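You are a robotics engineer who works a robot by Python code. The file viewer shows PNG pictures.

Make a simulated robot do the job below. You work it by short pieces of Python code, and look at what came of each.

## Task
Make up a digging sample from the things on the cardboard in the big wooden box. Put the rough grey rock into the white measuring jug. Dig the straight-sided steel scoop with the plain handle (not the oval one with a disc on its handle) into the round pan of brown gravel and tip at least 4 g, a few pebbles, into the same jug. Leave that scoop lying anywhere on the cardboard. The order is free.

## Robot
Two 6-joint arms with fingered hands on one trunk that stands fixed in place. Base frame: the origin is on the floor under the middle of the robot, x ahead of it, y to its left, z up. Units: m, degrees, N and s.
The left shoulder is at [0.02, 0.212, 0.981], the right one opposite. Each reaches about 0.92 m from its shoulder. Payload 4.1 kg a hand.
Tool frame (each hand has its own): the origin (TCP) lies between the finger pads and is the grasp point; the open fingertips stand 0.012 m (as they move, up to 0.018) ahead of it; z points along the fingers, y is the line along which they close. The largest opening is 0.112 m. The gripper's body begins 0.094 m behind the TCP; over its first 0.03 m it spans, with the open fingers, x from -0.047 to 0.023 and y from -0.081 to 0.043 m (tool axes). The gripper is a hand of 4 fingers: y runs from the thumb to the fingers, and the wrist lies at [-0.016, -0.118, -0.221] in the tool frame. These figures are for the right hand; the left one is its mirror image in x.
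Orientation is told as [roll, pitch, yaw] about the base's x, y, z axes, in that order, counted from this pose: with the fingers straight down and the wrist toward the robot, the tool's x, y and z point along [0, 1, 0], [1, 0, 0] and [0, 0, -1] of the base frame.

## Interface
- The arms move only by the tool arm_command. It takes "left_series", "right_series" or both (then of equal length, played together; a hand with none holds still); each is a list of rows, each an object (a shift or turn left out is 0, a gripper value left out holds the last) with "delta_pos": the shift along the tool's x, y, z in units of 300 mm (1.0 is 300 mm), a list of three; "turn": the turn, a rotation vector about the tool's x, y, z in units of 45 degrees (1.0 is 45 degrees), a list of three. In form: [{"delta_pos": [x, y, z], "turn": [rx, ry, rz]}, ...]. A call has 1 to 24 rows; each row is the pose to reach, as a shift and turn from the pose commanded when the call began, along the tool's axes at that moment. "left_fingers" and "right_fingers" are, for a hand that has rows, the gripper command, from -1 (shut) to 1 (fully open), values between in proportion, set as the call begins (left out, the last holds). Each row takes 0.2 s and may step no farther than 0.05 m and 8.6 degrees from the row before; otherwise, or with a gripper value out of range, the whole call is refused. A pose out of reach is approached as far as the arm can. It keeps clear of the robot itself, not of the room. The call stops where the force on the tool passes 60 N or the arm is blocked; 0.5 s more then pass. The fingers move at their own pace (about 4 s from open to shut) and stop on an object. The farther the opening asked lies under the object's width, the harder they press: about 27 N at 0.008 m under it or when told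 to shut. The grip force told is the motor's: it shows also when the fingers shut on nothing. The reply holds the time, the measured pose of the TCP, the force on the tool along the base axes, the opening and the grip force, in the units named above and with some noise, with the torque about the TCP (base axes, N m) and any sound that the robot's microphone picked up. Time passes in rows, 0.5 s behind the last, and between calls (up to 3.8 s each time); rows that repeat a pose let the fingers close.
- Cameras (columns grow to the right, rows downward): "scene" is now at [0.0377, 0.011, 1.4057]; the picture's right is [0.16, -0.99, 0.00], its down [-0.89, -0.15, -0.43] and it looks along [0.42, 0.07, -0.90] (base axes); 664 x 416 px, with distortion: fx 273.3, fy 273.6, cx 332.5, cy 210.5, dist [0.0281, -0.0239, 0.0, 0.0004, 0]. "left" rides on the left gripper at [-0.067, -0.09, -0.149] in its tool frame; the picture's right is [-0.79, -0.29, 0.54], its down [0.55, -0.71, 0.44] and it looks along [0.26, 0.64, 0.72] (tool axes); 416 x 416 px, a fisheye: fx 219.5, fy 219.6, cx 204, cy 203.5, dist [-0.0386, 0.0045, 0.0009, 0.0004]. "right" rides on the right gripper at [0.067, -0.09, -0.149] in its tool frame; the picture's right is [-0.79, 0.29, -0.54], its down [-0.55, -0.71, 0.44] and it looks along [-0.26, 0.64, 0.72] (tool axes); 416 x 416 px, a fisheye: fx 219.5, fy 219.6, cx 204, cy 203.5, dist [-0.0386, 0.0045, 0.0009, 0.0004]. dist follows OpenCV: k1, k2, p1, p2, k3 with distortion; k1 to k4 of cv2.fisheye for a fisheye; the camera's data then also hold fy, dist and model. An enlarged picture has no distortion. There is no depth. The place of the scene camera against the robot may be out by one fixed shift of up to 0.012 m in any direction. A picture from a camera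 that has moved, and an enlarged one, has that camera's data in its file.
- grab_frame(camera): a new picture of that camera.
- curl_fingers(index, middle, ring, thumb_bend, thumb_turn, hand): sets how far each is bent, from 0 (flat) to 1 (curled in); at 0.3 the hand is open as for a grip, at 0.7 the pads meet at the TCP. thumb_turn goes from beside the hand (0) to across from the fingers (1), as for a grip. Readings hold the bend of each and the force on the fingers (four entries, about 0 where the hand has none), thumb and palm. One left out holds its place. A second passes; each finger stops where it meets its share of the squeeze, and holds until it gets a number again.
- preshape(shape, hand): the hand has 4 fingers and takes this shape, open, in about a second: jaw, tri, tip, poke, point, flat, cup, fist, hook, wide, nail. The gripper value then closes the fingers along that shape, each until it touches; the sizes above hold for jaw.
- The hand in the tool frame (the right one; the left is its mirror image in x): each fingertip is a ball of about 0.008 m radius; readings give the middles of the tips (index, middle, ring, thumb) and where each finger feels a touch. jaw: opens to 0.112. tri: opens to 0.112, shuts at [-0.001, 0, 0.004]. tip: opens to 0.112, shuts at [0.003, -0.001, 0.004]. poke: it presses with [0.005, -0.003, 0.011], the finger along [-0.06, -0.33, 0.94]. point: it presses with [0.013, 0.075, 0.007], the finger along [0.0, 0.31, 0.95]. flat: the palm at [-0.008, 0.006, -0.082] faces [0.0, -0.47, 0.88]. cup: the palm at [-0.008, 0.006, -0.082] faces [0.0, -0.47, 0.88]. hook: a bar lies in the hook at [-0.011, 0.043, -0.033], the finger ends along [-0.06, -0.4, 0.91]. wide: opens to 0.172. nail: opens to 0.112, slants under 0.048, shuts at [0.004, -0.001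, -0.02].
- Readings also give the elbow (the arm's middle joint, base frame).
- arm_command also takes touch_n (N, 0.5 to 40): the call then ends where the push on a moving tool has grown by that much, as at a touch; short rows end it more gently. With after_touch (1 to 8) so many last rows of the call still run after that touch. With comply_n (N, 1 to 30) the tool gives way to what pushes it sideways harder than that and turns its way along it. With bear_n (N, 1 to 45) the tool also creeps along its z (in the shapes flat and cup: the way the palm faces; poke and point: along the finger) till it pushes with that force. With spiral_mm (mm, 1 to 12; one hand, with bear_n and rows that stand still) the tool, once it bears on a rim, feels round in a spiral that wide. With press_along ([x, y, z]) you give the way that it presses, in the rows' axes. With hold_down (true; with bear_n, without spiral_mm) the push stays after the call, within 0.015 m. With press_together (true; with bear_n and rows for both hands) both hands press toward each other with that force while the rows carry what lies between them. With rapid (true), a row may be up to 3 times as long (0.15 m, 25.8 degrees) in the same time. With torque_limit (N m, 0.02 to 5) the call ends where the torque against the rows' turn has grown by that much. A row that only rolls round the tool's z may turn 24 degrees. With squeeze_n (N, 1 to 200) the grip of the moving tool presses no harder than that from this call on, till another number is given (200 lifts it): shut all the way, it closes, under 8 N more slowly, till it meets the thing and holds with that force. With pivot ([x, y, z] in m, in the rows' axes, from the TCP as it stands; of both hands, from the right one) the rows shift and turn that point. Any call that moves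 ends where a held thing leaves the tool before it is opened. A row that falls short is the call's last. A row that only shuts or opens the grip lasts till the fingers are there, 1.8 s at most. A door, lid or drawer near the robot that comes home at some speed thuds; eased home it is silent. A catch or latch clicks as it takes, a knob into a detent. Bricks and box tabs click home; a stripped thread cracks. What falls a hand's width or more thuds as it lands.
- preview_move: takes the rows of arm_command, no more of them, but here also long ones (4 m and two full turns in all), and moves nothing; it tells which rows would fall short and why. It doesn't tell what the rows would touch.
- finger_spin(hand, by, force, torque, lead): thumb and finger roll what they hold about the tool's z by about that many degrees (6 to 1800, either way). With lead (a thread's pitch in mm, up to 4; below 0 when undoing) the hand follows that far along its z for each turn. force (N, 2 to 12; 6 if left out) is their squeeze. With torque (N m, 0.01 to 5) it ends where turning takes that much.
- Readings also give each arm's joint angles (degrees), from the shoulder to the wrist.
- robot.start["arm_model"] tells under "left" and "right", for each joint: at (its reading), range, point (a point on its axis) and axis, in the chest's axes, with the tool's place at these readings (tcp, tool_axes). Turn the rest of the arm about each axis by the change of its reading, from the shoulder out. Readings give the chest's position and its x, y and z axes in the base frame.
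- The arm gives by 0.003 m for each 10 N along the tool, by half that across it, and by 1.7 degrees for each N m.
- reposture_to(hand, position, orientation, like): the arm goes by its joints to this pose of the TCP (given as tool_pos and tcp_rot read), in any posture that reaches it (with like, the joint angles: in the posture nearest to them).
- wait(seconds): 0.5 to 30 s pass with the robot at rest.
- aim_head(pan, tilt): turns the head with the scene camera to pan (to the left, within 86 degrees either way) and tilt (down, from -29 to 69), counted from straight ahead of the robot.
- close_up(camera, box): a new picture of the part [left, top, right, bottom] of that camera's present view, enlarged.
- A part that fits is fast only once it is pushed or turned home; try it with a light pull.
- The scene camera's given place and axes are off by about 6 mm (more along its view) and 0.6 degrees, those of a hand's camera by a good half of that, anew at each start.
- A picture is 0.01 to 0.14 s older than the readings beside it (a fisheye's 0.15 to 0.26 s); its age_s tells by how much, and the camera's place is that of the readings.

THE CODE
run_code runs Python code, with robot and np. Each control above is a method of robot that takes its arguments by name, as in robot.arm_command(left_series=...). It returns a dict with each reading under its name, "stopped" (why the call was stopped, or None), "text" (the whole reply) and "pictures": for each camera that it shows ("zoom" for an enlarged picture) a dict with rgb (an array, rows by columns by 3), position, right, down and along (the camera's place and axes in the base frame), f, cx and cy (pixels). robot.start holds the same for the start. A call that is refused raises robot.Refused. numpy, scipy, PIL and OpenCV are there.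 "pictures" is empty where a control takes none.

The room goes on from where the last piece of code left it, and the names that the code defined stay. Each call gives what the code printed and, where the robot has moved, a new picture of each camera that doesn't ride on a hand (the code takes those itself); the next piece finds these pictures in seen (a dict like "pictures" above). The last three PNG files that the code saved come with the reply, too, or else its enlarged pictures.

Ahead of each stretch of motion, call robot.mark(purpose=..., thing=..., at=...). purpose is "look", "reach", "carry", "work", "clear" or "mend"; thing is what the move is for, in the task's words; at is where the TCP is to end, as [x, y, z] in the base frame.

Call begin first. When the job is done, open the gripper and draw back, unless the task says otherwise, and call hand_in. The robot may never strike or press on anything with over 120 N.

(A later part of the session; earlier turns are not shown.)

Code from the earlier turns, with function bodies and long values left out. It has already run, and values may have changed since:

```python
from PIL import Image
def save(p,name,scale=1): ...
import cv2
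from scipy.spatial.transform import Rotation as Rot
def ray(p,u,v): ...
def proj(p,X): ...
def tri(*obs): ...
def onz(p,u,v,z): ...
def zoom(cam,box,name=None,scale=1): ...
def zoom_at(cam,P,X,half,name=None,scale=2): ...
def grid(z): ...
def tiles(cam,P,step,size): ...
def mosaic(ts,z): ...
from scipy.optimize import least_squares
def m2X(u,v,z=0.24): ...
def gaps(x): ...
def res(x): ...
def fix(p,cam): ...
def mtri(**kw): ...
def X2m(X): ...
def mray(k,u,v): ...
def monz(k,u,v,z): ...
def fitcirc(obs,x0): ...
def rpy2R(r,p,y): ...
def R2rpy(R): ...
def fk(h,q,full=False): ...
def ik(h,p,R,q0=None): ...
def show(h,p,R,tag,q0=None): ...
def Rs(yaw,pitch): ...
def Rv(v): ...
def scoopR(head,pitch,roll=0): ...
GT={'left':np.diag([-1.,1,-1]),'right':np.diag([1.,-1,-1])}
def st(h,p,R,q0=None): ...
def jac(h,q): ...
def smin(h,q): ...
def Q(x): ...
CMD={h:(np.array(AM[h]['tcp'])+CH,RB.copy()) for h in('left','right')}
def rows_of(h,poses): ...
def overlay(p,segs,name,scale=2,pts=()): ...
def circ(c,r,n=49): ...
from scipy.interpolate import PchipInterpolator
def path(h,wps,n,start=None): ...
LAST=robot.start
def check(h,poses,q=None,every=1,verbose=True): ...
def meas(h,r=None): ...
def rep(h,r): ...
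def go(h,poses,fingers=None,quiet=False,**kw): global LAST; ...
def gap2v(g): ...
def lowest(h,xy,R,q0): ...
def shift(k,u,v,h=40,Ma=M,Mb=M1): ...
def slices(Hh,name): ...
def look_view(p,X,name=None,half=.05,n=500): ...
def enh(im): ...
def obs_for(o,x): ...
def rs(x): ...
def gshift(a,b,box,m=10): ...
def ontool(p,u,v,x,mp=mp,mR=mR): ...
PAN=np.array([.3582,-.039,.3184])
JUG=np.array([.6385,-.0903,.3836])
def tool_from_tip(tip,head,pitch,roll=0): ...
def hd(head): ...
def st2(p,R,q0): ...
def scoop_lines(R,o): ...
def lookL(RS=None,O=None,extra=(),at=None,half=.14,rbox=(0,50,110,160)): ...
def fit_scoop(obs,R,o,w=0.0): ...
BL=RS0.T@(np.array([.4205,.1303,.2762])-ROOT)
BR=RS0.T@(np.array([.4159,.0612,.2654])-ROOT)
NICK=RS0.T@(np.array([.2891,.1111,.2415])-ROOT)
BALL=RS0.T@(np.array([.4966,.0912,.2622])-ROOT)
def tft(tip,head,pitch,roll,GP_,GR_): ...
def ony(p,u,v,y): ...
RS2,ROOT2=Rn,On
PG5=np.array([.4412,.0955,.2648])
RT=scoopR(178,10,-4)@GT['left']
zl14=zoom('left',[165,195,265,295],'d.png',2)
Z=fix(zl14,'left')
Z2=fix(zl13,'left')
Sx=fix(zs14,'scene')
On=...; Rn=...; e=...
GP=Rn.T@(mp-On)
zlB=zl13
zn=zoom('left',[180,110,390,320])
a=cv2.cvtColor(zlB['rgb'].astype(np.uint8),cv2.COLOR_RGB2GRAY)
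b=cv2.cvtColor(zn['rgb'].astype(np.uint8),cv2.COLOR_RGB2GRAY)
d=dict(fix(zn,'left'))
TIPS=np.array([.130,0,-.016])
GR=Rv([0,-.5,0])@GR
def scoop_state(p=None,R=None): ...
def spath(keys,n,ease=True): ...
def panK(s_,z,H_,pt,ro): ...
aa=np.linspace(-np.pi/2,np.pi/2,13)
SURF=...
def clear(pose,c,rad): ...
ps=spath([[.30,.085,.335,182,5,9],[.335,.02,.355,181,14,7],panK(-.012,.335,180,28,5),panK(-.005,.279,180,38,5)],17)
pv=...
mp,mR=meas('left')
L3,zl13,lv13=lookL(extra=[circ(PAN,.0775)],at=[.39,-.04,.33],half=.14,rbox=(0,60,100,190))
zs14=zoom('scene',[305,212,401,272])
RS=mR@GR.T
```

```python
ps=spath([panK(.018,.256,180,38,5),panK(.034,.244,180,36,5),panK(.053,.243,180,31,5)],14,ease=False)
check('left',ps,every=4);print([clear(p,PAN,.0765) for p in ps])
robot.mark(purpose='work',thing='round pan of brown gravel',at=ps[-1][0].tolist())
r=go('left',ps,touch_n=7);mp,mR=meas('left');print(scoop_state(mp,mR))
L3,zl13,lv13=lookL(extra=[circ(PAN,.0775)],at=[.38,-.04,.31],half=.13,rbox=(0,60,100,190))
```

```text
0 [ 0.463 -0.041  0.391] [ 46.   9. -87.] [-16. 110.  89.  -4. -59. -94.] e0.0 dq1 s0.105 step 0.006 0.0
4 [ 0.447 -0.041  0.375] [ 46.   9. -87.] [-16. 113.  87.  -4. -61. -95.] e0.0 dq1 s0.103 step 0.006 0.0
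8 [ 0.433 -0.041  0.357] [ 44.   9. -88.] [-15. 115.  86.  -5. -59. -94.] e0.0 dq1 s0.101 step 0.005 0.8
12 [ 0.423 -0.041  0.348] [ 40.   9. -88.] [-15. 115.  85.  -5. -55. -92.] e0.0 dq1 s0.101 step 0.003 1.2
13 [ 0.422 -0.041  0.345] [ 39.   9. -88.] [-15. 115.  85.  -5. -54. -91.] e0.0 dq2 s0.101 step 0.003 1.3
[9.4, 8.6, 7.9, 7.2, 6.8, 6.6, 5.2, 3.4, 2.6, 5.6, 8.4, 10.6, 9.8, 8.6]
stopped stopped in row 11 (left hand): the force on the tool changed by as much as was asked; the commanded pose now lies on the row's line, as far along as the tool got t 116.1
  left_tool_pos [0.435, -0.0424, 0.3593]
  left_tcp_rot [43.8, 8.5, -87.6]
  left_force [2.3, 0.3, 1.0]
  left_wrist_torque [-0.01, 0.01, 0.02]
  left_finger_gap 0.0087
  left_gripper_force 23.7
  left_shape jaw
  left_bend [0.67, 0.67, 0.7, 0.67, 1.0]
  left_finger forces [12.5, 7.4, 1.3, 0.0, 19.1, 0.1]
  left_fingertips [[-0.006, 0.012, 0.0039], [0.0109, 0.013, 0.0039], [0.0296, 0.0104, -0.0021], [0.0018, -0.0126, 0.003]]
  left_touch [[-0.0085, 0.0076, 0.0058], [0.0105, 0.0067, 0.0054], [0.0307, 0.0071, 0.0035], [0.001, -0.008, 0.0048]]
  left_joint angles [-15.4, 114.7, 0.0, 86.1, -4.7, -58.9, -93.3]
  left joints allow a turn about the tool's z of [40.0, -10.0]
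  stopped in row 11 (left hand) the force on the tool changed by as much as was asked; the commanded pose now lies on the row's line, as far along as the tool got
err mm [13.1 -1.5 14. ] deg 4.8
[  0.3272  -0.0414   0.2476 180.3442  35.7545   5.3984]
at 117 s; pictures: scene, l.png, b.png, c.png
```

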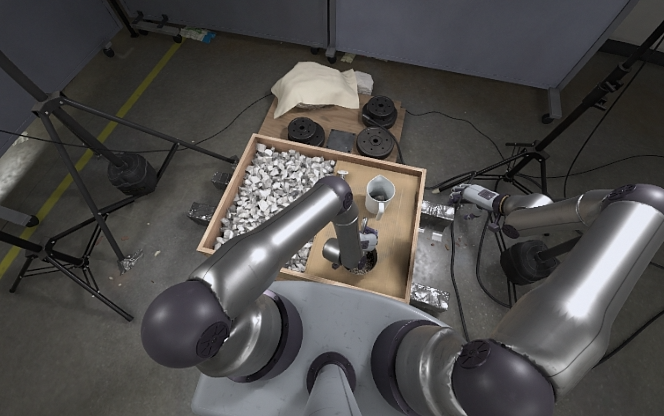

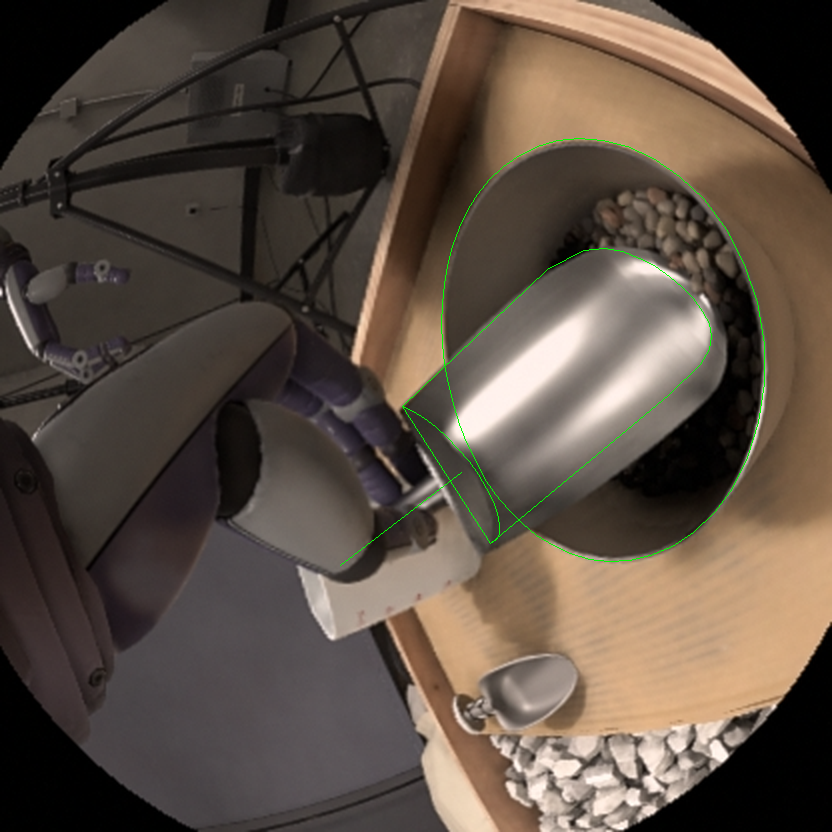

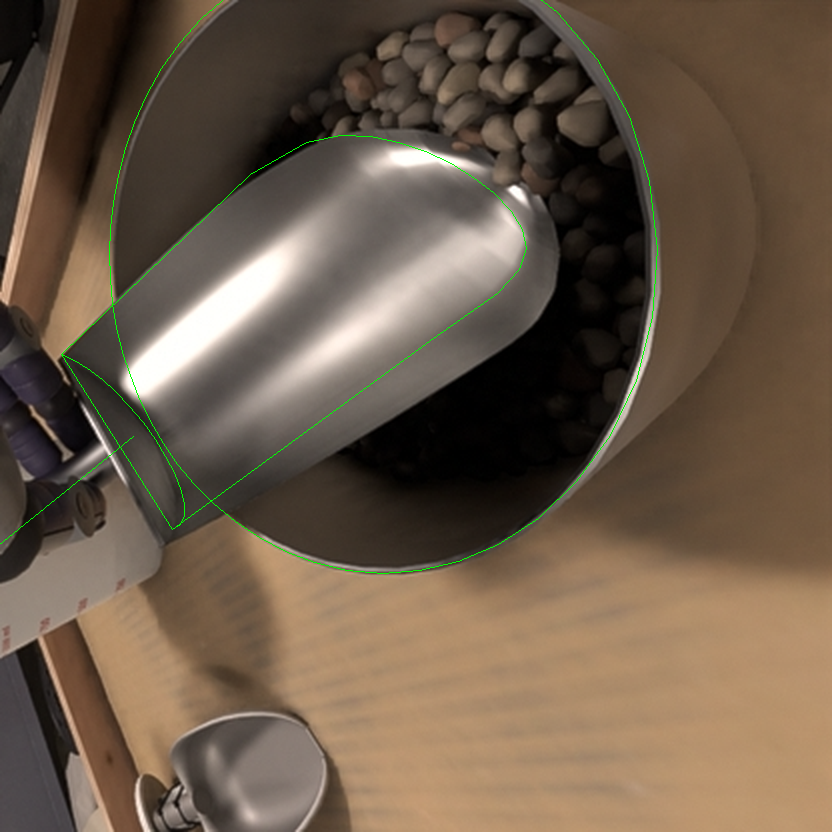

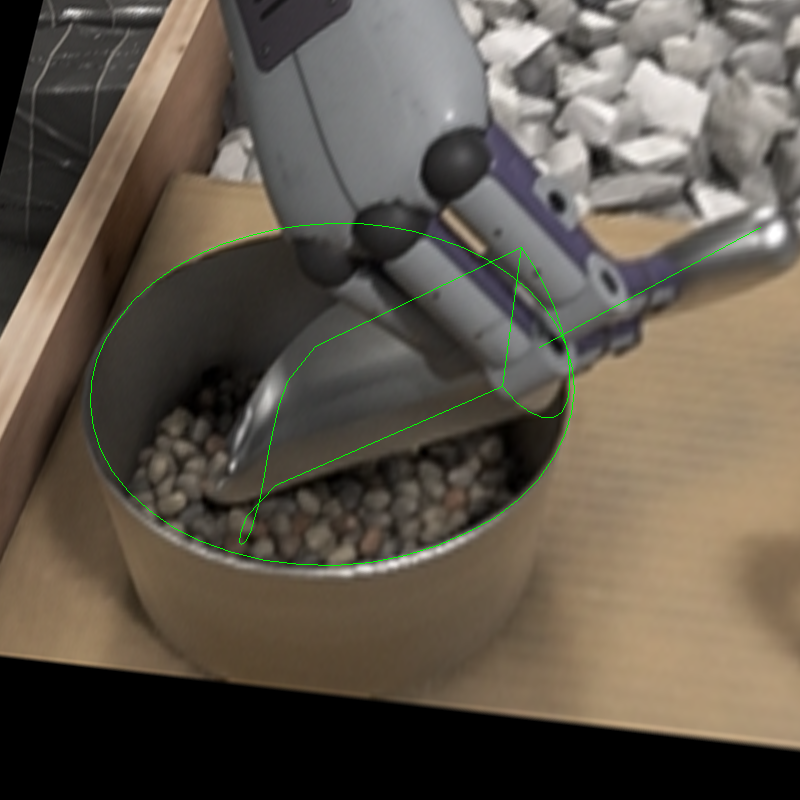

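```python
zl15=zoom('left',[270,85,400,235],'d.png',2)
zl14=zoom('left',[165,195,265,295],'e.png',2)
zr15=fix(zoom('right',[0,125,52,180]),'right');lv15=look_view(zr15,[.335,-.04,.28],half=.065,n=800);save(lv15,'f.png')
Z2=fix(zl13,'left');RS=mR@GR.T
Rn,On,e=fit_scoop([(Z2,BR,(58/2,357/2)),(Z2,BL,(165/2,546/2)),(Z2,NICK,(515/2,182/2)),(lv13,BALL,(768,238))],RS,mp-RS@GP,1)
print(e,On,Rot.from_matrix(Rn).as_euler('ZYX',degrees=True),'root tool',mR.T@(On-mp),'ball tool',mR.T@(On+Rn@BALL-mp),'nick',On+Rn@NICK)
```

```text
[0.1 0.1 0.1 0. ] [ 0.4224 -0.0371  0.3398] [174.2692  32.5005   5.2422] root tool [-0.0229 -0.0029  0.0059] ball tool [ 0.0552 -0.0023  0.0142] nick [ 0.3208 -0.0276  0.2577]
at 121 s; pictures: d.png, e.png, f.png
```

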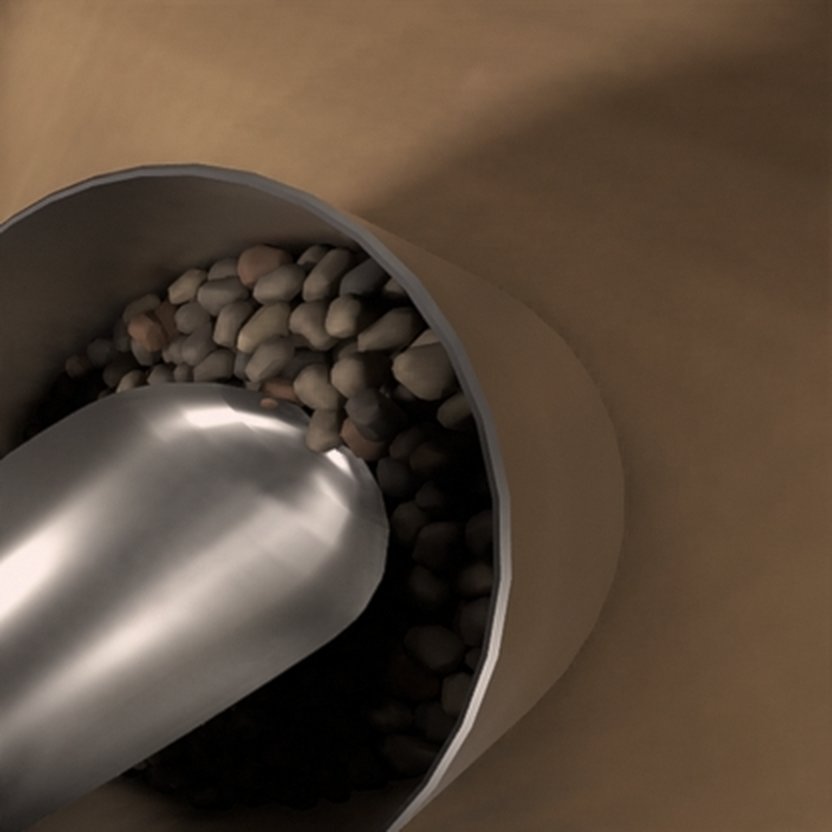

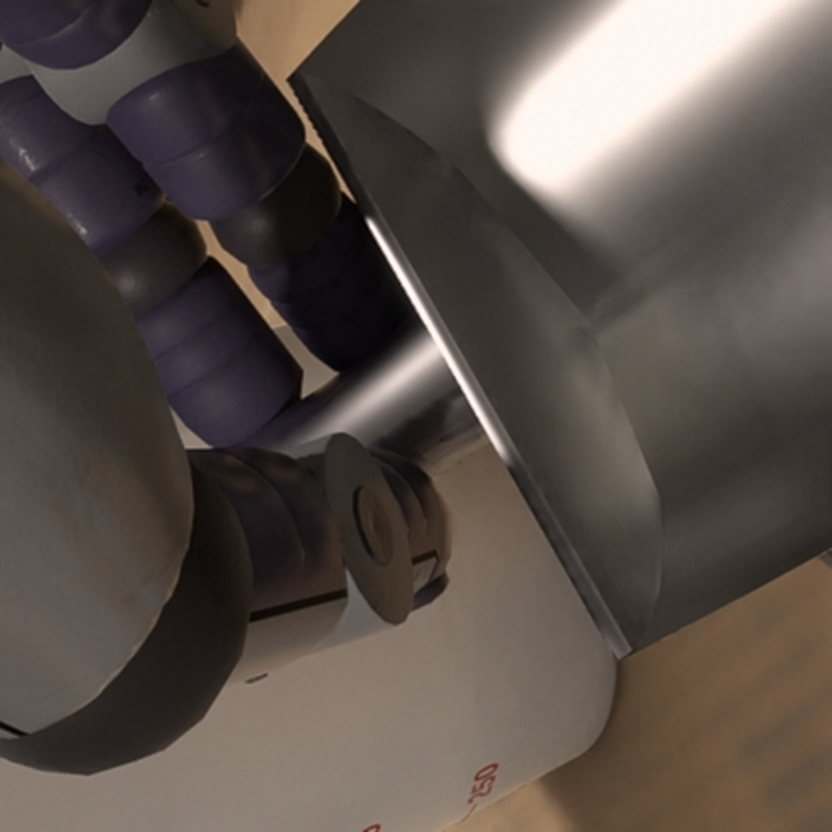

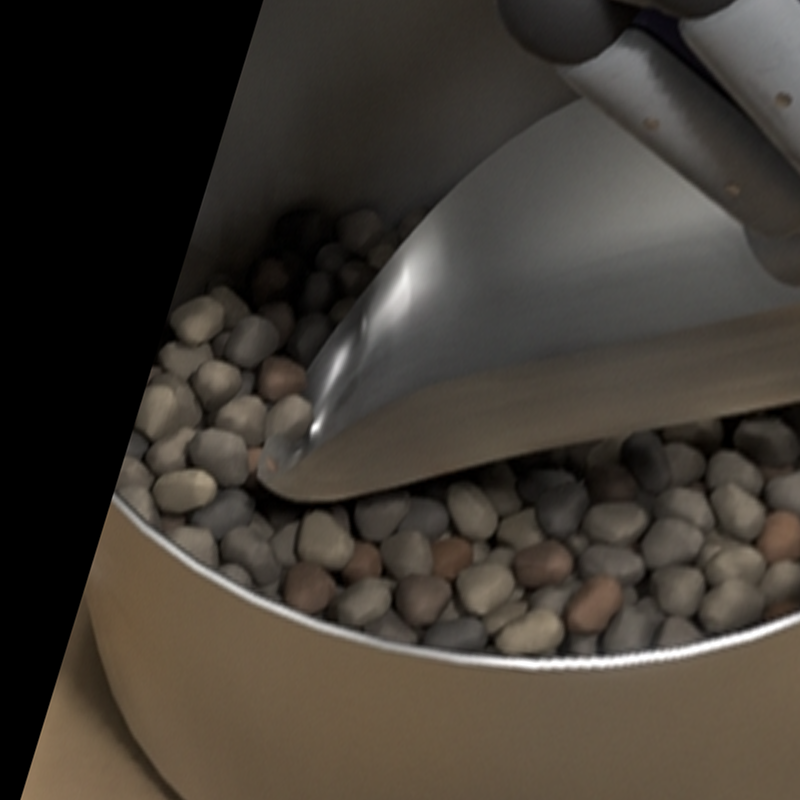

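```python
GR0,GP0=GR.copy(),GP.copy()
GR=Rn.T@mR;GP=Rn.T@(mp-On);print(scoop_state())
for ro in(5,12):
  for s_,z,pt in((.039,.256,44),(.039,.256,50),(.046,.243,44),(.046,.243,48),(.046,.243,52),(.06,.243,36)):
    print(ro,z,pt,*[st2(*tool_from_tip([*(PAN+hd(164)*s_)[:2],z],H_,pt,ro),LAST['left_joint angles']) for H_ in(145,155,165,175)])
for H_ in(155,165):
    K=[[*(PAN+hd(164)*s_)[:2],z,H_,pt,8] for s_,z,pt in((.039,.256,48),(.046,.243,48),(.06,.243,36))]
    pp=[tool_from_tip(k[:3],*k[3:]) for k in K]
    print(robot.preview_move(left_series=rows_of('left',pp))['text'])
    print([ (np.round(p+R@GR.T@(BALL-GP),3),np.round(p+R@[.03,.05,-.035],3)) for p,R in pp])
```

```text
[  0.3216  -0.0284   0.2565 174.2692  32.5005   5.2422]
5 0.256 44   113 94 -35 -61 -111 0.09   115 93 -25 -68 -108 0.09   117 92 -14 -74 -103 0.09                         x5
5 0.256 50   115 96 -40 -67 -117 0.09   117 96 -29 -76 -114 0.08                         x8                        x18
5 0.243 44   115 92 -36 -61 -111 0.09   117 91 -26 -68 -108 0.09                         x6                        x14
5 0.243 48   116 93 -40 -65 -116 0.09                         x3                        x13                        x22
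5 0.243 52   117 94 -44 -68 -120 0.08                         x9                        x20                        x31
5 0.243 36   114 89 -32 -52 -105 0.09   116 89 -22 -58 -103 0.10    117 89 -13 -63 -99 0.10                         x2
12 0.256 44   112 92 -49 -55 -106 0.08   113 93 -39 -63 -106 0.09   115 94 -28 -71 -104 0.09   117 93 -17 -78 -100 0.08
12 0.256 50   113 94 -54 -60 -113 0.08   115 96 -43 -69 -113 0.09   117 95 -31 -78 -110 0.08                        x10
12 0.243 44   114 90 -51 -54 -106 0.08   115 91 -40 -62 -107 0.09   117 92 -29 -71 -105 0.09                         x7
12 0.243 48   115 92 -53 -58 -111 0.08   116 93 -42 -67 -111 0.09                         x4                        x14
12 0.243 52   115 93 -57 -60 -115 0.08   117 94 -46 -70 -116 0.08                        x10                        x22
12 0.243 36    113 88 -47 -47 -99 0.08   114 89 -36 -54 -100 0.09    115 90 -27 -61 -98 0.10    117 90 -17 -68 -95 0.09
every row is in reach
left fingertips at the last pose, as now bent (base frame): [[0.392, -0.078, 0.343], [0.402, -0.083, 0.357], [0.411, -0.086, 0.373], [0.403, -0.056, 0.352]]
[(array([ 0.434, -0.077,  0.426]), array([ 0.366, -0.111,  0.426])), (array([ 0.427, -0.075,  0.413]), array([ 0.359, -0.109,  0.413])), (array([ 0.443, -0.085,  0.383]), array([ 0.376, -0.119,  0.393]))]
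left hand would fall short: row 2 (row 2: joint 2 at its end (1 is at the shoulder); short by 0.013 m and 0.0 degrees; another posture of the arm reaches the last pose)
left fingertips at the last pose, as now bent (base frame): [[0.4, -0.061, 0.343], [0.411, -0.064, 0.357], [0.421, -0.066, 0.373], [0.408, -0.038, 0.352]]
[(array([ 0.44 , -0.056,  0.426]), array([ 0.379, -0.102,  0.426])), (array([ 0.434, -0.055,  0.413]), array([ 0.372, -0.1  ,  0.413])), (array([ 0.452, -0.059,  0.383]), array([ 0.391, -0.105,  0.393]))]
at 125 s; pictures: scene
```

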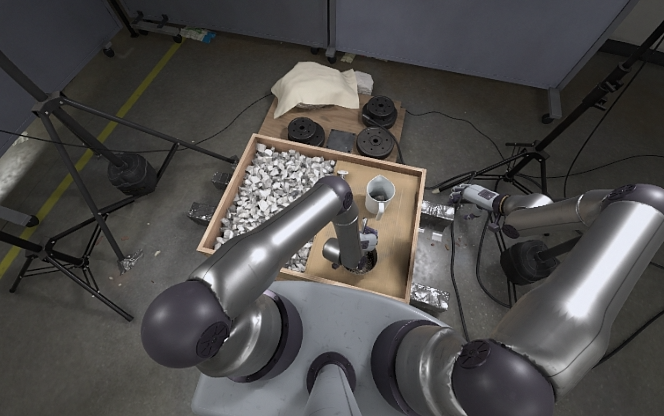

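```python
def K(s_,z,H_,pt,ro): return [*(PAN+hd(164)*s_)[:2],z,H_,pt,ro]
ps=spath([K(.039,.256,158,47,11)],7)
ps2=[tool_from_tip(k[:3],*k[3:]) for k in [K(.039+.010*t,.256-.013*t,158,47-1*t,11+w) for t,w in zip(np.linspace(0,1,9)[1:],(5,0,-4,1,6,1,-3,1))]]
print([clear(p,PAN,.0765) for p in ps+ps2]);check('left',ps+ps2,every=3)
pv=robot.preview_move(left_series=rows_of('left',ps+ps2));print(pv['text']);assert 'fall short' not in pv['text']
robot.mark(purpose='work',thing='round pan of brown gravel',at=ps2[-1][0].tolist())
r=go('left',ps,quiet=True);print(r['stopped'],r['left_force'],r['left_finger forces'])
if not r['stopped'] and np.linalg.norm(r['left_force'])<8: r=go('left',ps2,touch_n=9)
mp,mR=meas('left');print(scoop_state(mp,mR))
def lookDig():
    global L3,zl13,lv13,lv15
    L3,zl13,lv13=lookL(extra=[circ(PAN,.0775)],at=[.38,-.04,.33],half=.14,rbox=(0,60,100,190))
    zr15=fix(zoom('right',[0,118,40,186]),'right');lv15=look_view(zr15,[.325,-.035,.28],half=.065,n=800);save(lv15,'f.png')
lookDig()
```

```text
[8.8, 13.5, 19.5, 25.8, 25.7, 23.6, 22.5, 21.6, 20.5, 19.6, 18.5, 17.4, 16.4, 15.5, 14.3]
0 [ 0.433 -0.044  0.361] [ 45.   8. -89.] [-15. 115.  87.  -7. -60. -94.] e0.0 dq2 s0.101 step 0.004 1.9
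3 [ 0.415 -0.055  0.375] [ 52.   5. -98.] [  -8.  115.   93.  -22.  -69. -102.] e0.0 dq6 s0.094 step 0.009 4.9
6 [ 0.399 -0.06   0.384] [  58.    2. -106.] [   0.  115.   95.  -36.  -70. -110.] e0.0 dq3 s0.088 step 0.003 2.0
9 [ 0.396 -0.061  0.379] [  58.    5. -103.] [  -5.  117.   94.  -28.  -73. -110.] e0.0 dq8 s0.085 step 0.003 4.0
12 [ 0.394 -0.058  0.373] [  57.    2. -107.] [   2.  116.   94.  -38.  -68. -110.] e0.0 dq10 s0.087 step 0.003 5.0
14 [ 0.392 -0.058  0.37 ] [  57.    2. -107.] [   3.  117.   93.  -38.  -68. -110.] e0.0 dq8 s0.087 step 0.003 4.0
every row is in reach
left fingertips at the last pose, as now bent (base frame): [[0.387, -0.067, 0.361], [0.396, -0.071, 0.377], [0.403, -0.072, 0.393], [0.398, -0.045, 0.368]]
err mm [0.8 1.2 0.1] deg 0.3
None [2.4, -0.6, 1.5] [12.8, 6.3, 0.4, 0.1, 19.4, 0.0]
stopped stopped in row 8 (left hand): the held thing left the tool; the commanded pose is now the measured one t 133.3
  left_tool_pos [0.3912, -0.0559, 0.3696]
  left_tcp_rot [56.3, 2.0, -107.1]
  left_force [-0.9, -0.5, 0.4]
  left_wrist_torque [0.01, 0.0, 0.01]
  left_finger_gap 0.0023
  left_gripper_force 0.0
  left_shape jaw
  left_bend [0.69, 0.7, 0.7, 0.71, 1.0]
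  left_finger forces [0.0, 0.0, 0.1, 0.1, 0.1, 0.0]
  left_fingertips [[-0.0075, 0.0106, 0.0048], [0.0105, 0.009, 0.004], [0.0289, 0.0079, -0.0008], [0.0003, -0.0066, 0.0033]]
  left_joint angles [2.4, 116.5, 0.0, 93.9, -37.9, -67.8, -110.0]
  left joints allow a turn about the tool's z of [60.0, 0.0]
  stopped in row 8 (left hand) the held thing left the tool; the commanded pose is now the measured one
err mm [-0.7  1.8 -0.1] deg 0.4
[  0.3099  -0.0228   0.2435 157.6855  45.6389  11.6479]
at 135 s; pictures: scene, b.png, c.png, f.png
```

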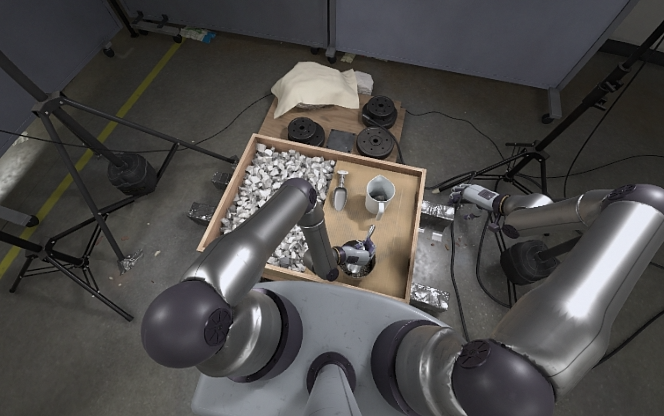

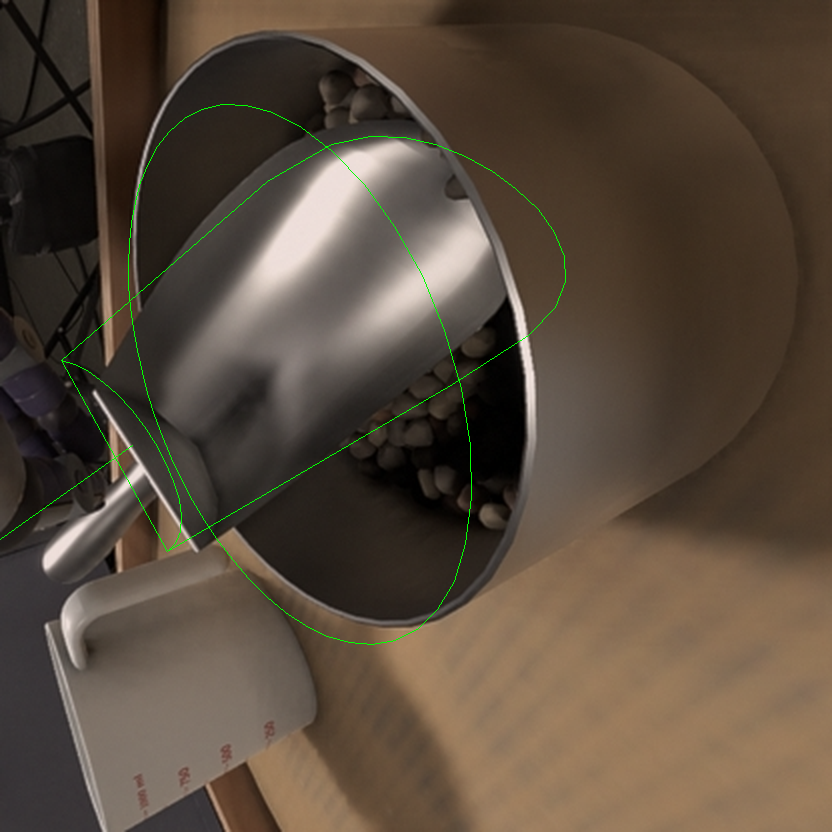

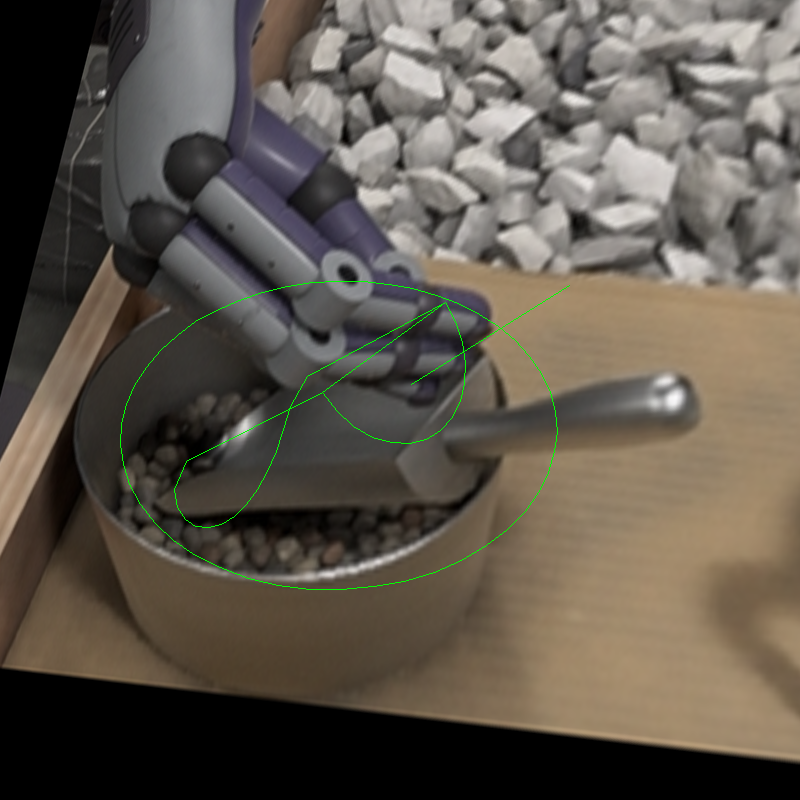

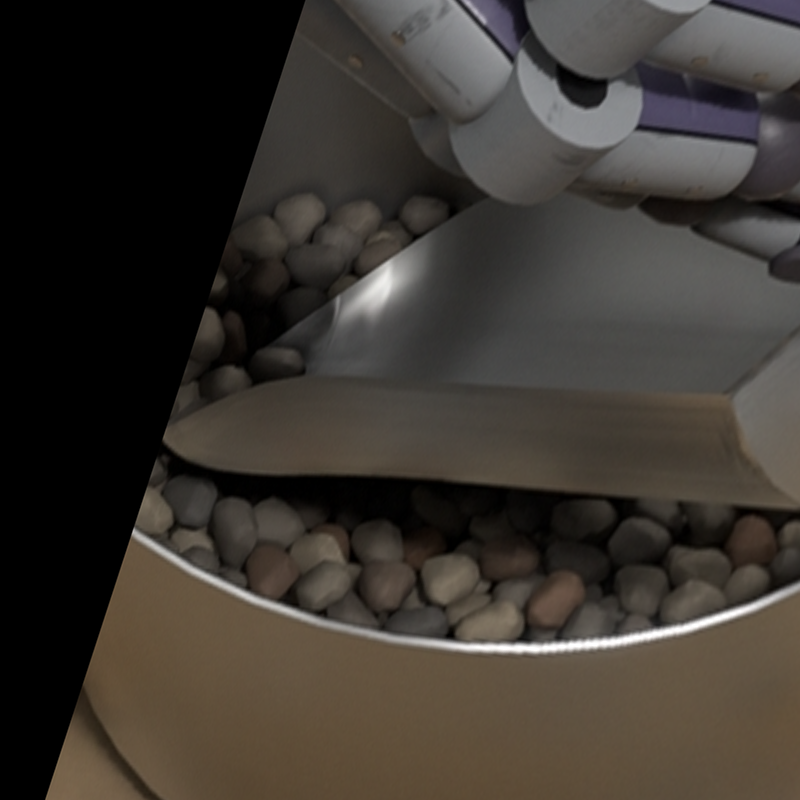

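```python
S2=robot.grab_frame(camera='scene')['pictures']['scene'];L4=robot.grab_frame(camera='left')['pictures']['left']
zs16=fix(zoom('scene',[310,218,406,280]),'scene');save(zs16,'a.png',1.5)
zl16=fix(zoom('left',[165,85,385,325]),'left');save(zl16,'b.png',2)
zr16=fix(zoom('right',[0,85,110,195]),'right');lv16=look_view(zr16,[.385,-.04,.32],half=.14,n=1000);save(lv16,'c.png')
```

```text
at 139 s; pictures: a.png, b.png, c.png
```

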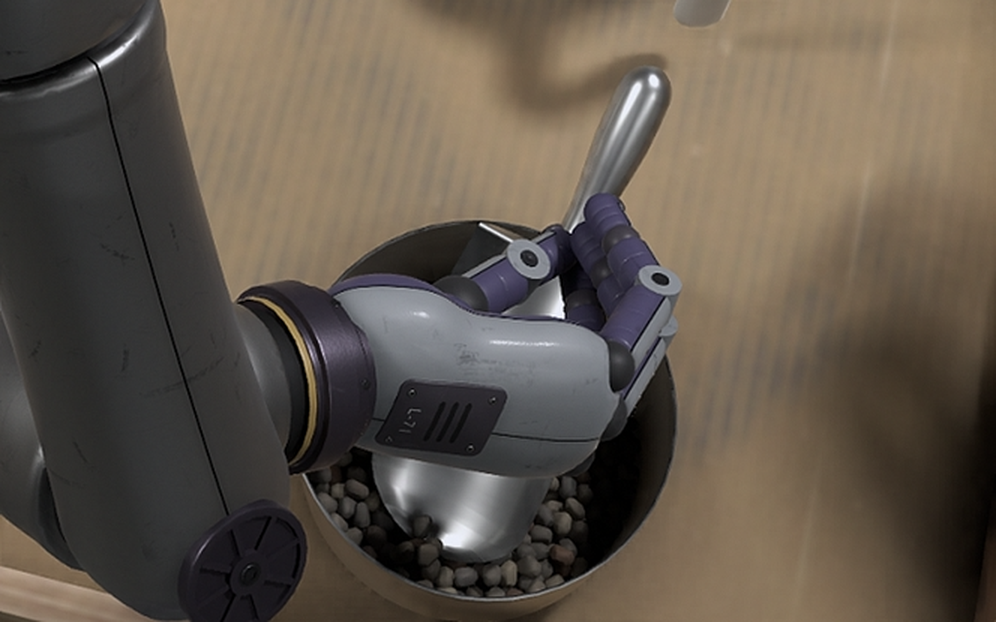

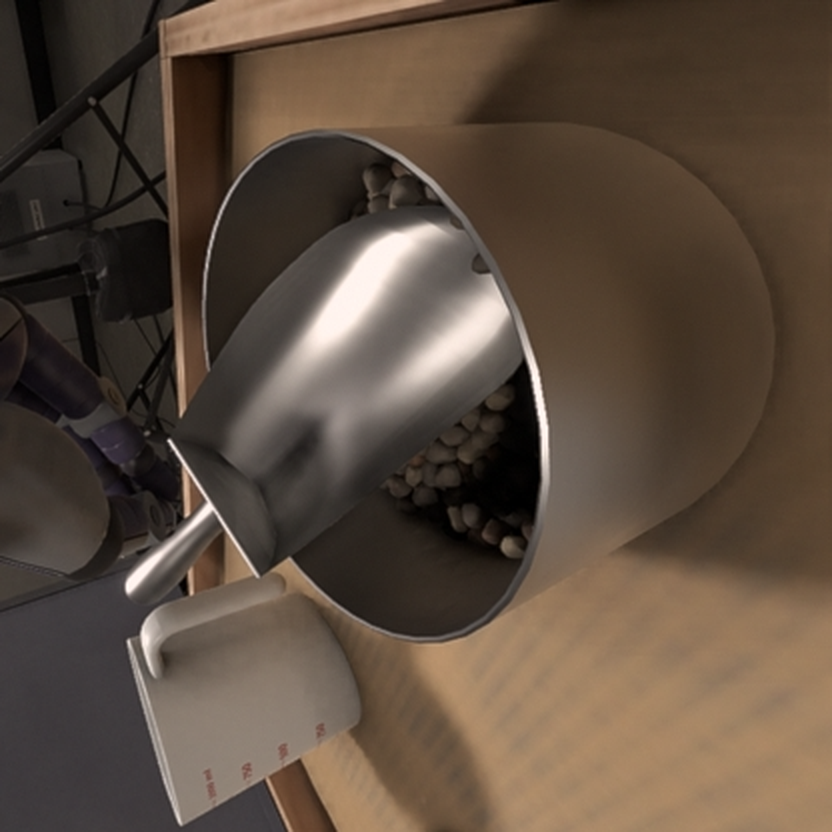

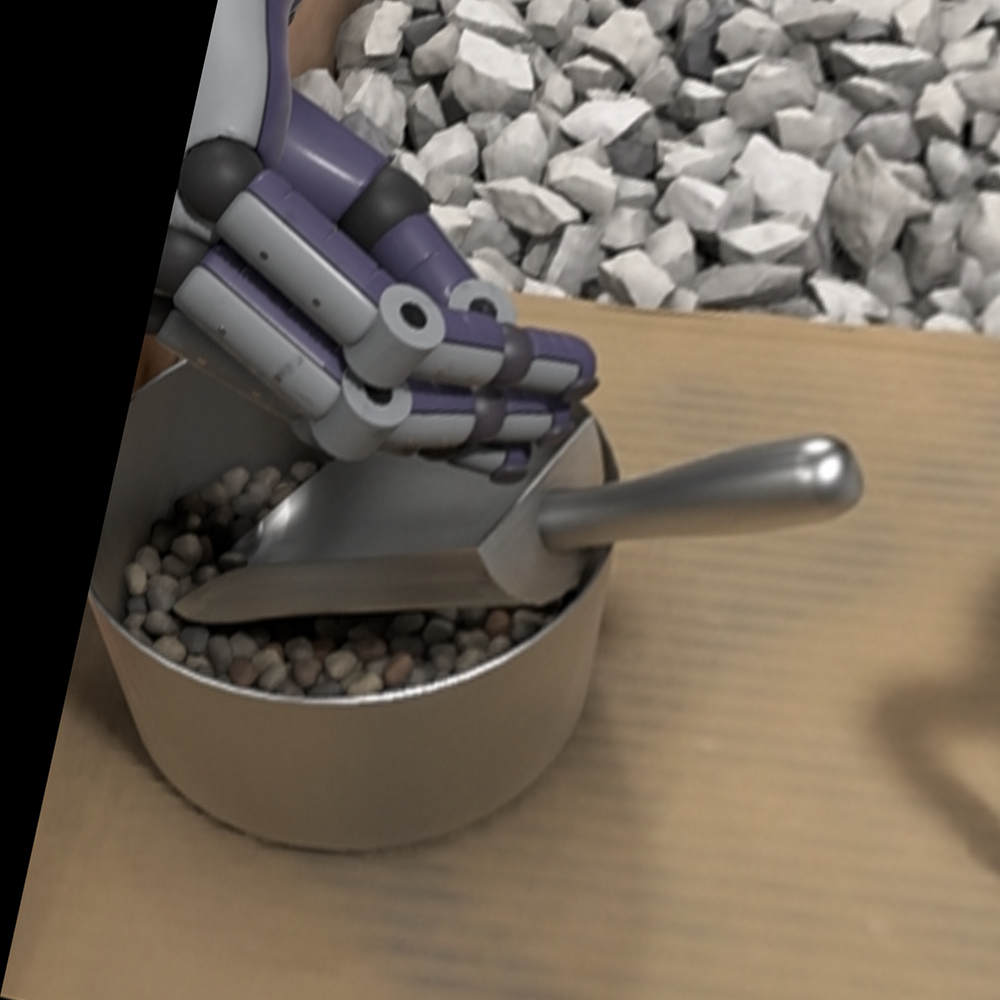

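```python
def fitrim(obs,x0,rad):
    def r_(x):
        e=[]
        cc=circ(x,rad,721)
        for p,u,v in obs:
            o,d=ray(p,u,v);P=cc-o;D=P-np.outer(P@d,d);n_=np.linalg.norm(D,axis=1);i=n_.argmin()
            e.append(n_[i]*1000*np.sign(np.hypot(*(onz(p,u,v,x[2])[:2]-x[:2]))-rad))
        return e
    s=least_squares(r_,x0,diff_step=1e-3,x_scale=.001);return s.x,np.round(s.fun,1)
ob=[(zs16,u/1.5,v/1.5) for u,v in((480,220),(677,420),(480,601),(340,275),(350,545),(620,545))]+[(zl16,u/2,v/2) for u,v in((325,132),(204,310),(546,450),(430,640),(470,230))]+[(lv16,u,v) for u,v in((330,702),(135,402),(560,620),(130,645))]
PAN1,e=fitrim(ob,PAN+[-.015,.005,0],.077);print('pan',PAN1,e,PAN1-[.3582,-.034,.3184])
Rn,On,e=fit_scoop([(zl16,BR,(168/2,439/2)),(zl16,BL,(259/2,578/2)),(zl16,BALL,(144/2,585/2)),(lv16,BALL,(822,477)),(lv16,BR,(478,548)),(lv16,BL,(592,417)),(zs16,BL,(479/1.5,223/1.5)),(zs16,BALL,(645/1.5,93/1.5))],scoopR(165,20,0),np.array([.4,-.045,.32]),.5)
print(e,On,Rot.from_matrix(Rn).as_euler('ZYX',degrees=True),'nick',On+Rn@NICK,'ball',On+Rn@BALL)
print('root in tool',mR.T@(On-mp),'BL',mR.T@(On+Rn@BL-mp),'BR',mR.T@(On+Rn@BR-mp))
RS3,ROOT3=Rn,On
ln=scoop_lines(Rn,On)+[circ(PAN1,.077),circ([*PAN1[:2],.236],.075)]
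overlay(zs16,ln,'a.png',1.5);overlay(lv16,ln,'c.png',1);overlay(zl16,ln,'b.png',2)
```

```text
pan [ 0.3427 -0.0347  0.3168] [ 1.1  0.7  1.1  1.5  1.2 -0.7 -0.9  0.3 -0.2  1.1 -0.8  0.6 -0.1 -0.5  3.1] [-0.0155 -0.0007 -0.0016]
[0.7 1.  1.2 0.6 0.8 1.2 0.9 0.8] [ 0.4028 -0.0581  0.3297] [161.1713  28.022   10.0808] nick [ 0.2999 -0.0251  0.2559] ball [ 0.466  -0.0779  0.372 ]
root in tool [-0.0267  0.0001  0.032 ] BL [-0.0235 -0.0376  0.0254] BR [-0.0161  0.0308  0.0122]
at 139 s; pictures: a.png, c.png, b.png
```

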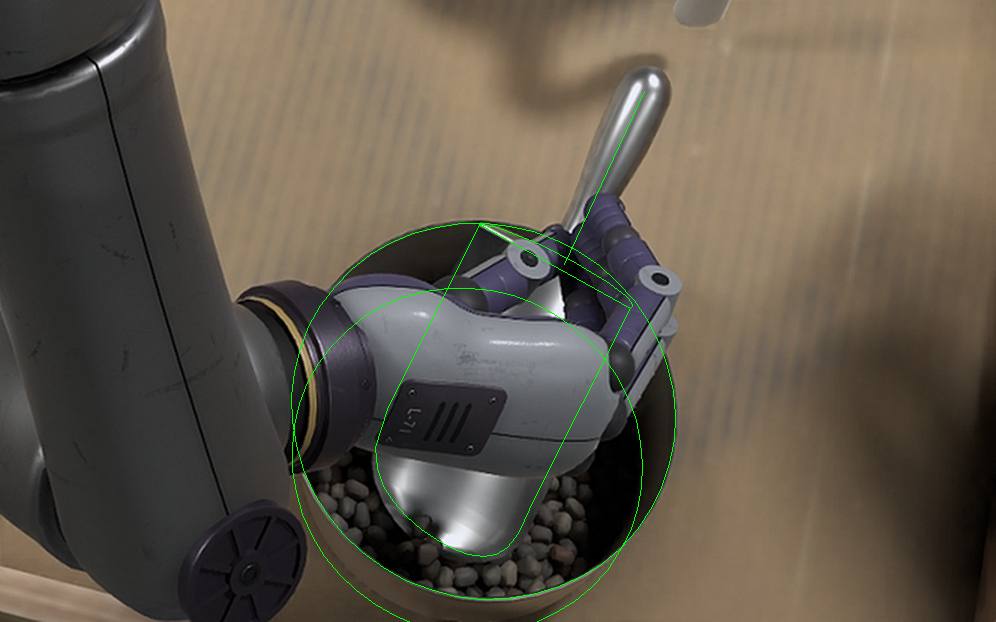

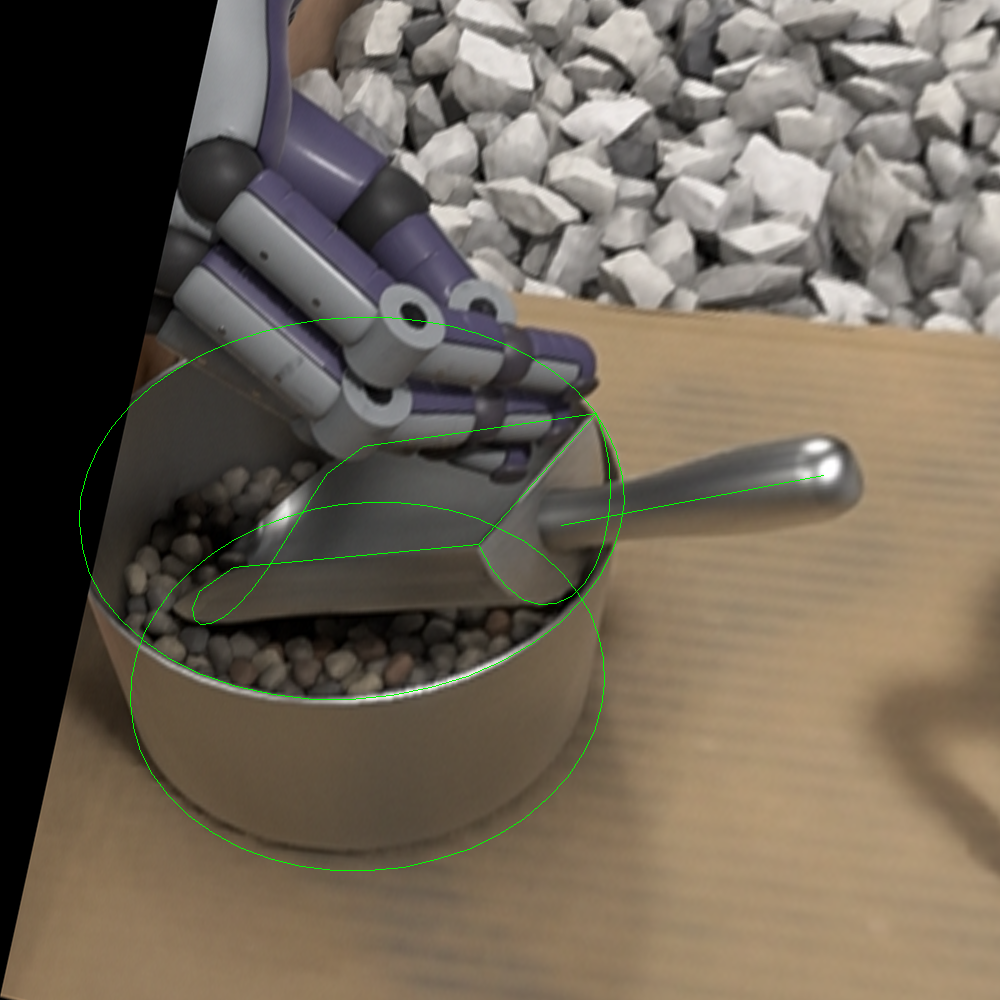

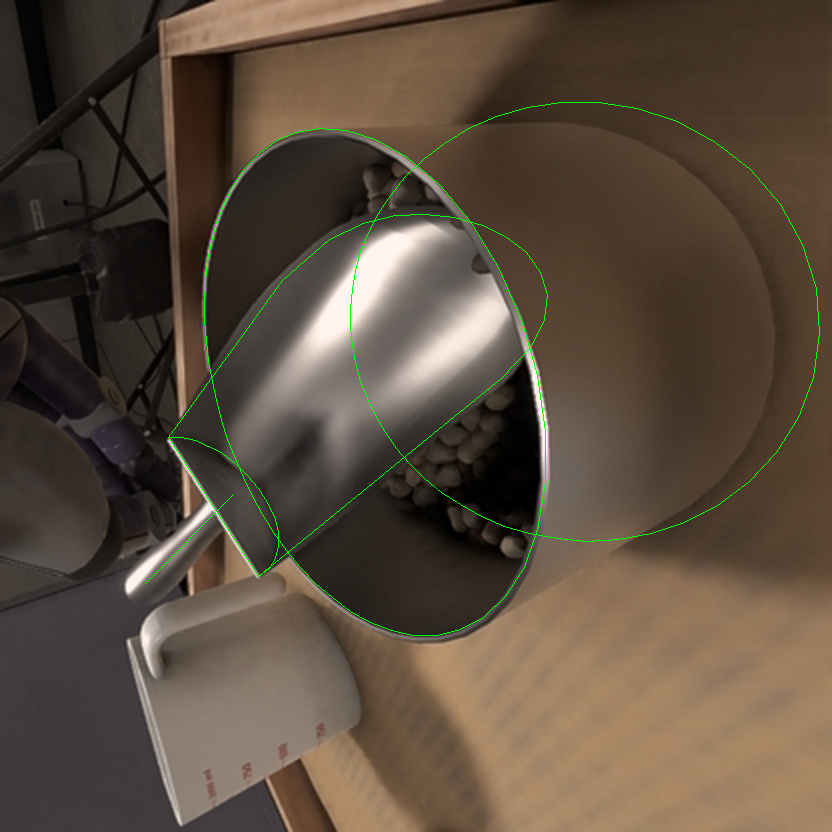

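```python
for n_,a,b in(('ringMCP',(614,364),(220,180)),('ringPIPface',(660,279),(412,317)),('ringDIP',(622,240),(512,357)),('ringtip',(603,211),(572,362)),('thIPface',(528,258),(483,305)),('thMCP',(462,297),(385,205))):
    X,e=tri((zs16,a[0]/1.5,a[1]/1.5),(lv16,*b));print(n_,mR.T@(X-mp),e)
TIPS=np.array([.130,0,-.0155])
GRr=GT['right'].copy();GPr=np.array([-.030,.012,-.060])
def st3(p,R,q0):
    q,e=ik('right',p,R,q0)
    return '%26s'%(('x%d'%e) if e>.5 else ' '.join('%d'%a for a in q[[1,3,4,5,6]])+' %.2f'%-smin('right',q))
q0=Q([10,105,85,-30,-40,-70])
for roll in(-20,0,20):
  print('right fist roll',roll,'cols 120..210')
  for s_,z,pt in((-.01,.243,58),(.02,.243,46),(.044,.256,30),(.06,.29,18),(.05,.34,0),(.03,.37,-10)):
    print(pt,*[st3(*tft([*(PAN1+hd(H_)*s_)[:2],z],H_,pt,roll,GPr,GRr),q0) for H_ in(120,140,161,180,195,210)])
for roll in(-30,-15,0,15):
  print('right fist pour roll',roll,'cols 60..135')
  for pt,z in((-10,.425),(12,.395),(35,.38),(55,.375)):
    print(pt,*[st3(*tft([*(JUG-hd(H_)*.008)[:2],z],H_,pt,roll,GPr,GRr),Q([0,100,50,30,-25,-70])) for H_ in(60,75,90,105,120,135)])
zs17=fix(zoom('scene',[430,170,526,230]),'scene');save(zs17,'a.png',1.5)
save(L4,'l.png',2)
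```

```text
ringMCP [ 0.0341  0.0322 -0.0896] [1.1, 1.1]
ringPIPface [ 0.0396  0.0347 -0.0392] [1.0, 1.0]
ringDIP [ 0.0296  0.0162 -0.0137] [0.6, 0.6]
ringtip [ 0.0287  0.0048 -0.0005] [0.2, 0.2]
thIPface [ 0.0085 -0.0127 -0.0224] [0.7, 0.7]
thMCP [ 0.0022 -0.0272 -0.0558] [2.0, 2.0]
right fist roll -20 cols 120..210
58                        x34                         x9    116 81 -55 -69 -96 0.09    116 72 -78 -57 -83 0.06                         x3                        x17
46                        x30                         x7    116 78 -56 -61 -83 0.08    117 67 -82 -50 -68 0.05                         x9                        x24
30                        x21                         x2    117 71 -63 -50 -61 0.06                         x8                        x23                        x40
18                         x7    115 80 -44 -58 -57 0.09    115 71 -70 -44 -45 0.05                         x6                        x24                        x41
0    114 84 -38 -63 -39 0.09    113 75 -60 -46 -30 0.06    117 56 -101 -39 -1 0.03                        x24                        x44                        x61
-10    112 82 -49 -56 -25 0.08     113 69 -77 -42 -8 0.05                        x12                        x39                        x59                        x76
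right fist roll 0 cols 120..210
58                        x34                        x19                         x0   115 84 -39 -67 -103 0.10   113 81 -55 -56 -100 0.08    114 75 -75 -47 -91 0.06
46                        x24                         x8    116 84 -19 -68 -92 0.10    113 82 -37 -55 -94 0.09    113 78 -54 -45 -90 0.07    114 73 -77 -38 -79 0.05
30                         x7     116 82 -4 -62 -74 0.10    113 79 -22 -49 -79 0.10    113 75 -42 -37 -76 0.07    114 70 -64 -29 -67 0.05    116 62 -99 -26 -45 0.03
18      114 86 5 -63 -56 0.10    111 84 -10 -51 -65 0.10    110 79 -27 -37 -67 0.08    111 74 -52 -26 -59 0.05    113 68 -85 -20 -39 0.03                         x1
0    108 88 -13 -47 -42 0.10    107 81 -30 -31 -42 0.07    109 72 -65 -19 -24 0.03    116 48 -141 -26 33 0.02                        x16                        x31
-10    105 86 -29 -38 -29 0.08    106 76 -57 -23 -15 0.04    114 51 -135 -25 43 0.02                        x20                        x38                        x55
right fist roll 20 cols 120..210
58                        x26                        x21                        x13                         x2   116 84 -20 -69 -110 0.10   114 85 -35 -60 -113 0.10
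46                        x14                         x8                         x0    116 80 -1 -60 -101 0.10   114 82 -14 -54 -106 0.10   113 82 -28 -47 -109 0.09
30     116 71 46 -51 -79 0.07     115 73 31 -48 -87 0.07     114 73 16 -42 -94 0.07     113 73 3 -35 -100 0.08    113 72 -8 -30 -102 0.08   113 72 -23 -24 -101 0.07
18     111 76 39 -41 -74 0.06     110 74 29 -34 -85 0.06     110 71 20 -25 -96 0.05    111 67 10 -16 -103 0.03    112 66 -1 -10 -102 0.03     112 67 -22 -7 -94 0.03
0     105 76 24 -20 -66 0.04                         x6                         x9    114 49 -11 16 -76 -0.03                         x3                        x27
-10      103 76 1 -10 -46 0.03      105 70 -37 0 -23 0.01     115 38 -1 29 -70 -0.04                        x16                        x28                        x38
right fist pour roll -30 cols 60..135
-10                         x2       116 51 0 -60 -9 0.08                         x2                        x28                        x64                       x102
12     114 56 36 -72 -35 0.08     111 58 15 -65 -35 0.09     110 52 -5 -54 -32 0.09    117 31 -35 -37 -15 0.03                        x34                        x73
35     111 53 51 -76 -63 0.08     108 59 31 -71 -60 0.09     106 60 10 -64 -59 0.09     106 55 -9 -54 -55 0.09    111 39 -37 -41 -39 0.04                        x26
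55     114 39 61 -79 -92 0.06     110 52 42 -76 -84 0.08     106 60 22 -72 -80 0.09      104 62 2 -67 -78 0.10    104 59 -18 -58 -72 0.10    107 47 -45 -50 -58 0.05
right fist pour roll -15 cols 60..135
-10     109 63 24 -55 -11 0.09      107 59 5 -45 -12 0.09     109 47 -20 -30 -2 0.06                        x15                        x56                       x107
12     106 61 48 -58 -42 0.08     104 61 30 -49 -43 0.07     104 54 12 -37 -43 0.07    108 40 -14 -23 -30 0.05                        x19                        x71
35     107 50 68 -66 -75 0.07     104 55 51 -60 -73 0.07     102 57 33 -52 -72 0.07     102 54 15 -41 -70 0.07     105 45 -8 -30 -60 0.07                         x4
55    116 23 79 -77 -108 0.04     109 41 63 -70 -99 0.06     106 51 45 -64 -93 0.07     103 57 26 -59 -89 0.08      102 58 6 -52 -84 0.08    103 55 -15 -45 -76 0.09
right fist pour roll 0 cols 60..135
-10     102 65 31 -36 -18 0.06     102 57 16 -22 -22 0.04       106 44 -21 -9 0 0.03                        x30                        x59                        x96
12     100 58 67 -43 -60 0.06      99 54 57 -33 -69 0.04     101 42 61 -17 -91 0.02                        x11                        x17                        x64
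35     105 42 88 -62 -93 0.06     102 46 76 -53 -95 0.06    101 46 64 -43 -100 0.05    101 41 55 -30 -106 0.04    105 28 59 -13 -123 0.01                         x2
55                        x11    114 20 84 -70 -121 0.03    108 35 69 -61 -114 0.05    105 43 53 -53 -110 0.06    103 48 36 -45 -104 0.06     102 49 16 -38 -97 0.06
right fist pour roll 15 cols 60..135
-10      98 54 73 -13 -66 0.02    101 45 155 -5 -171 0.02                         x5                        x42                        x78                       x111
12      98 50 98 -36 -93 0.05    99 42 104 -29 -119 0.04   104 26 126 -25 -159 0.03                        x27                        x32                        x60
35   107 26 109 -66 -115 0.04   105 28 102 -57 -123 0.04    105 27 97 -47 -134 0.04   107 20 100 -36 -152 0.03                         x7                        x28
55                        x30                        x17                         x5    112 18 82 -55 -140 0.03    107 28 68 -45 -135 0.04    105 33 54 -34 -131 0.04
at 143 s; pictures: a.png, l.png
```

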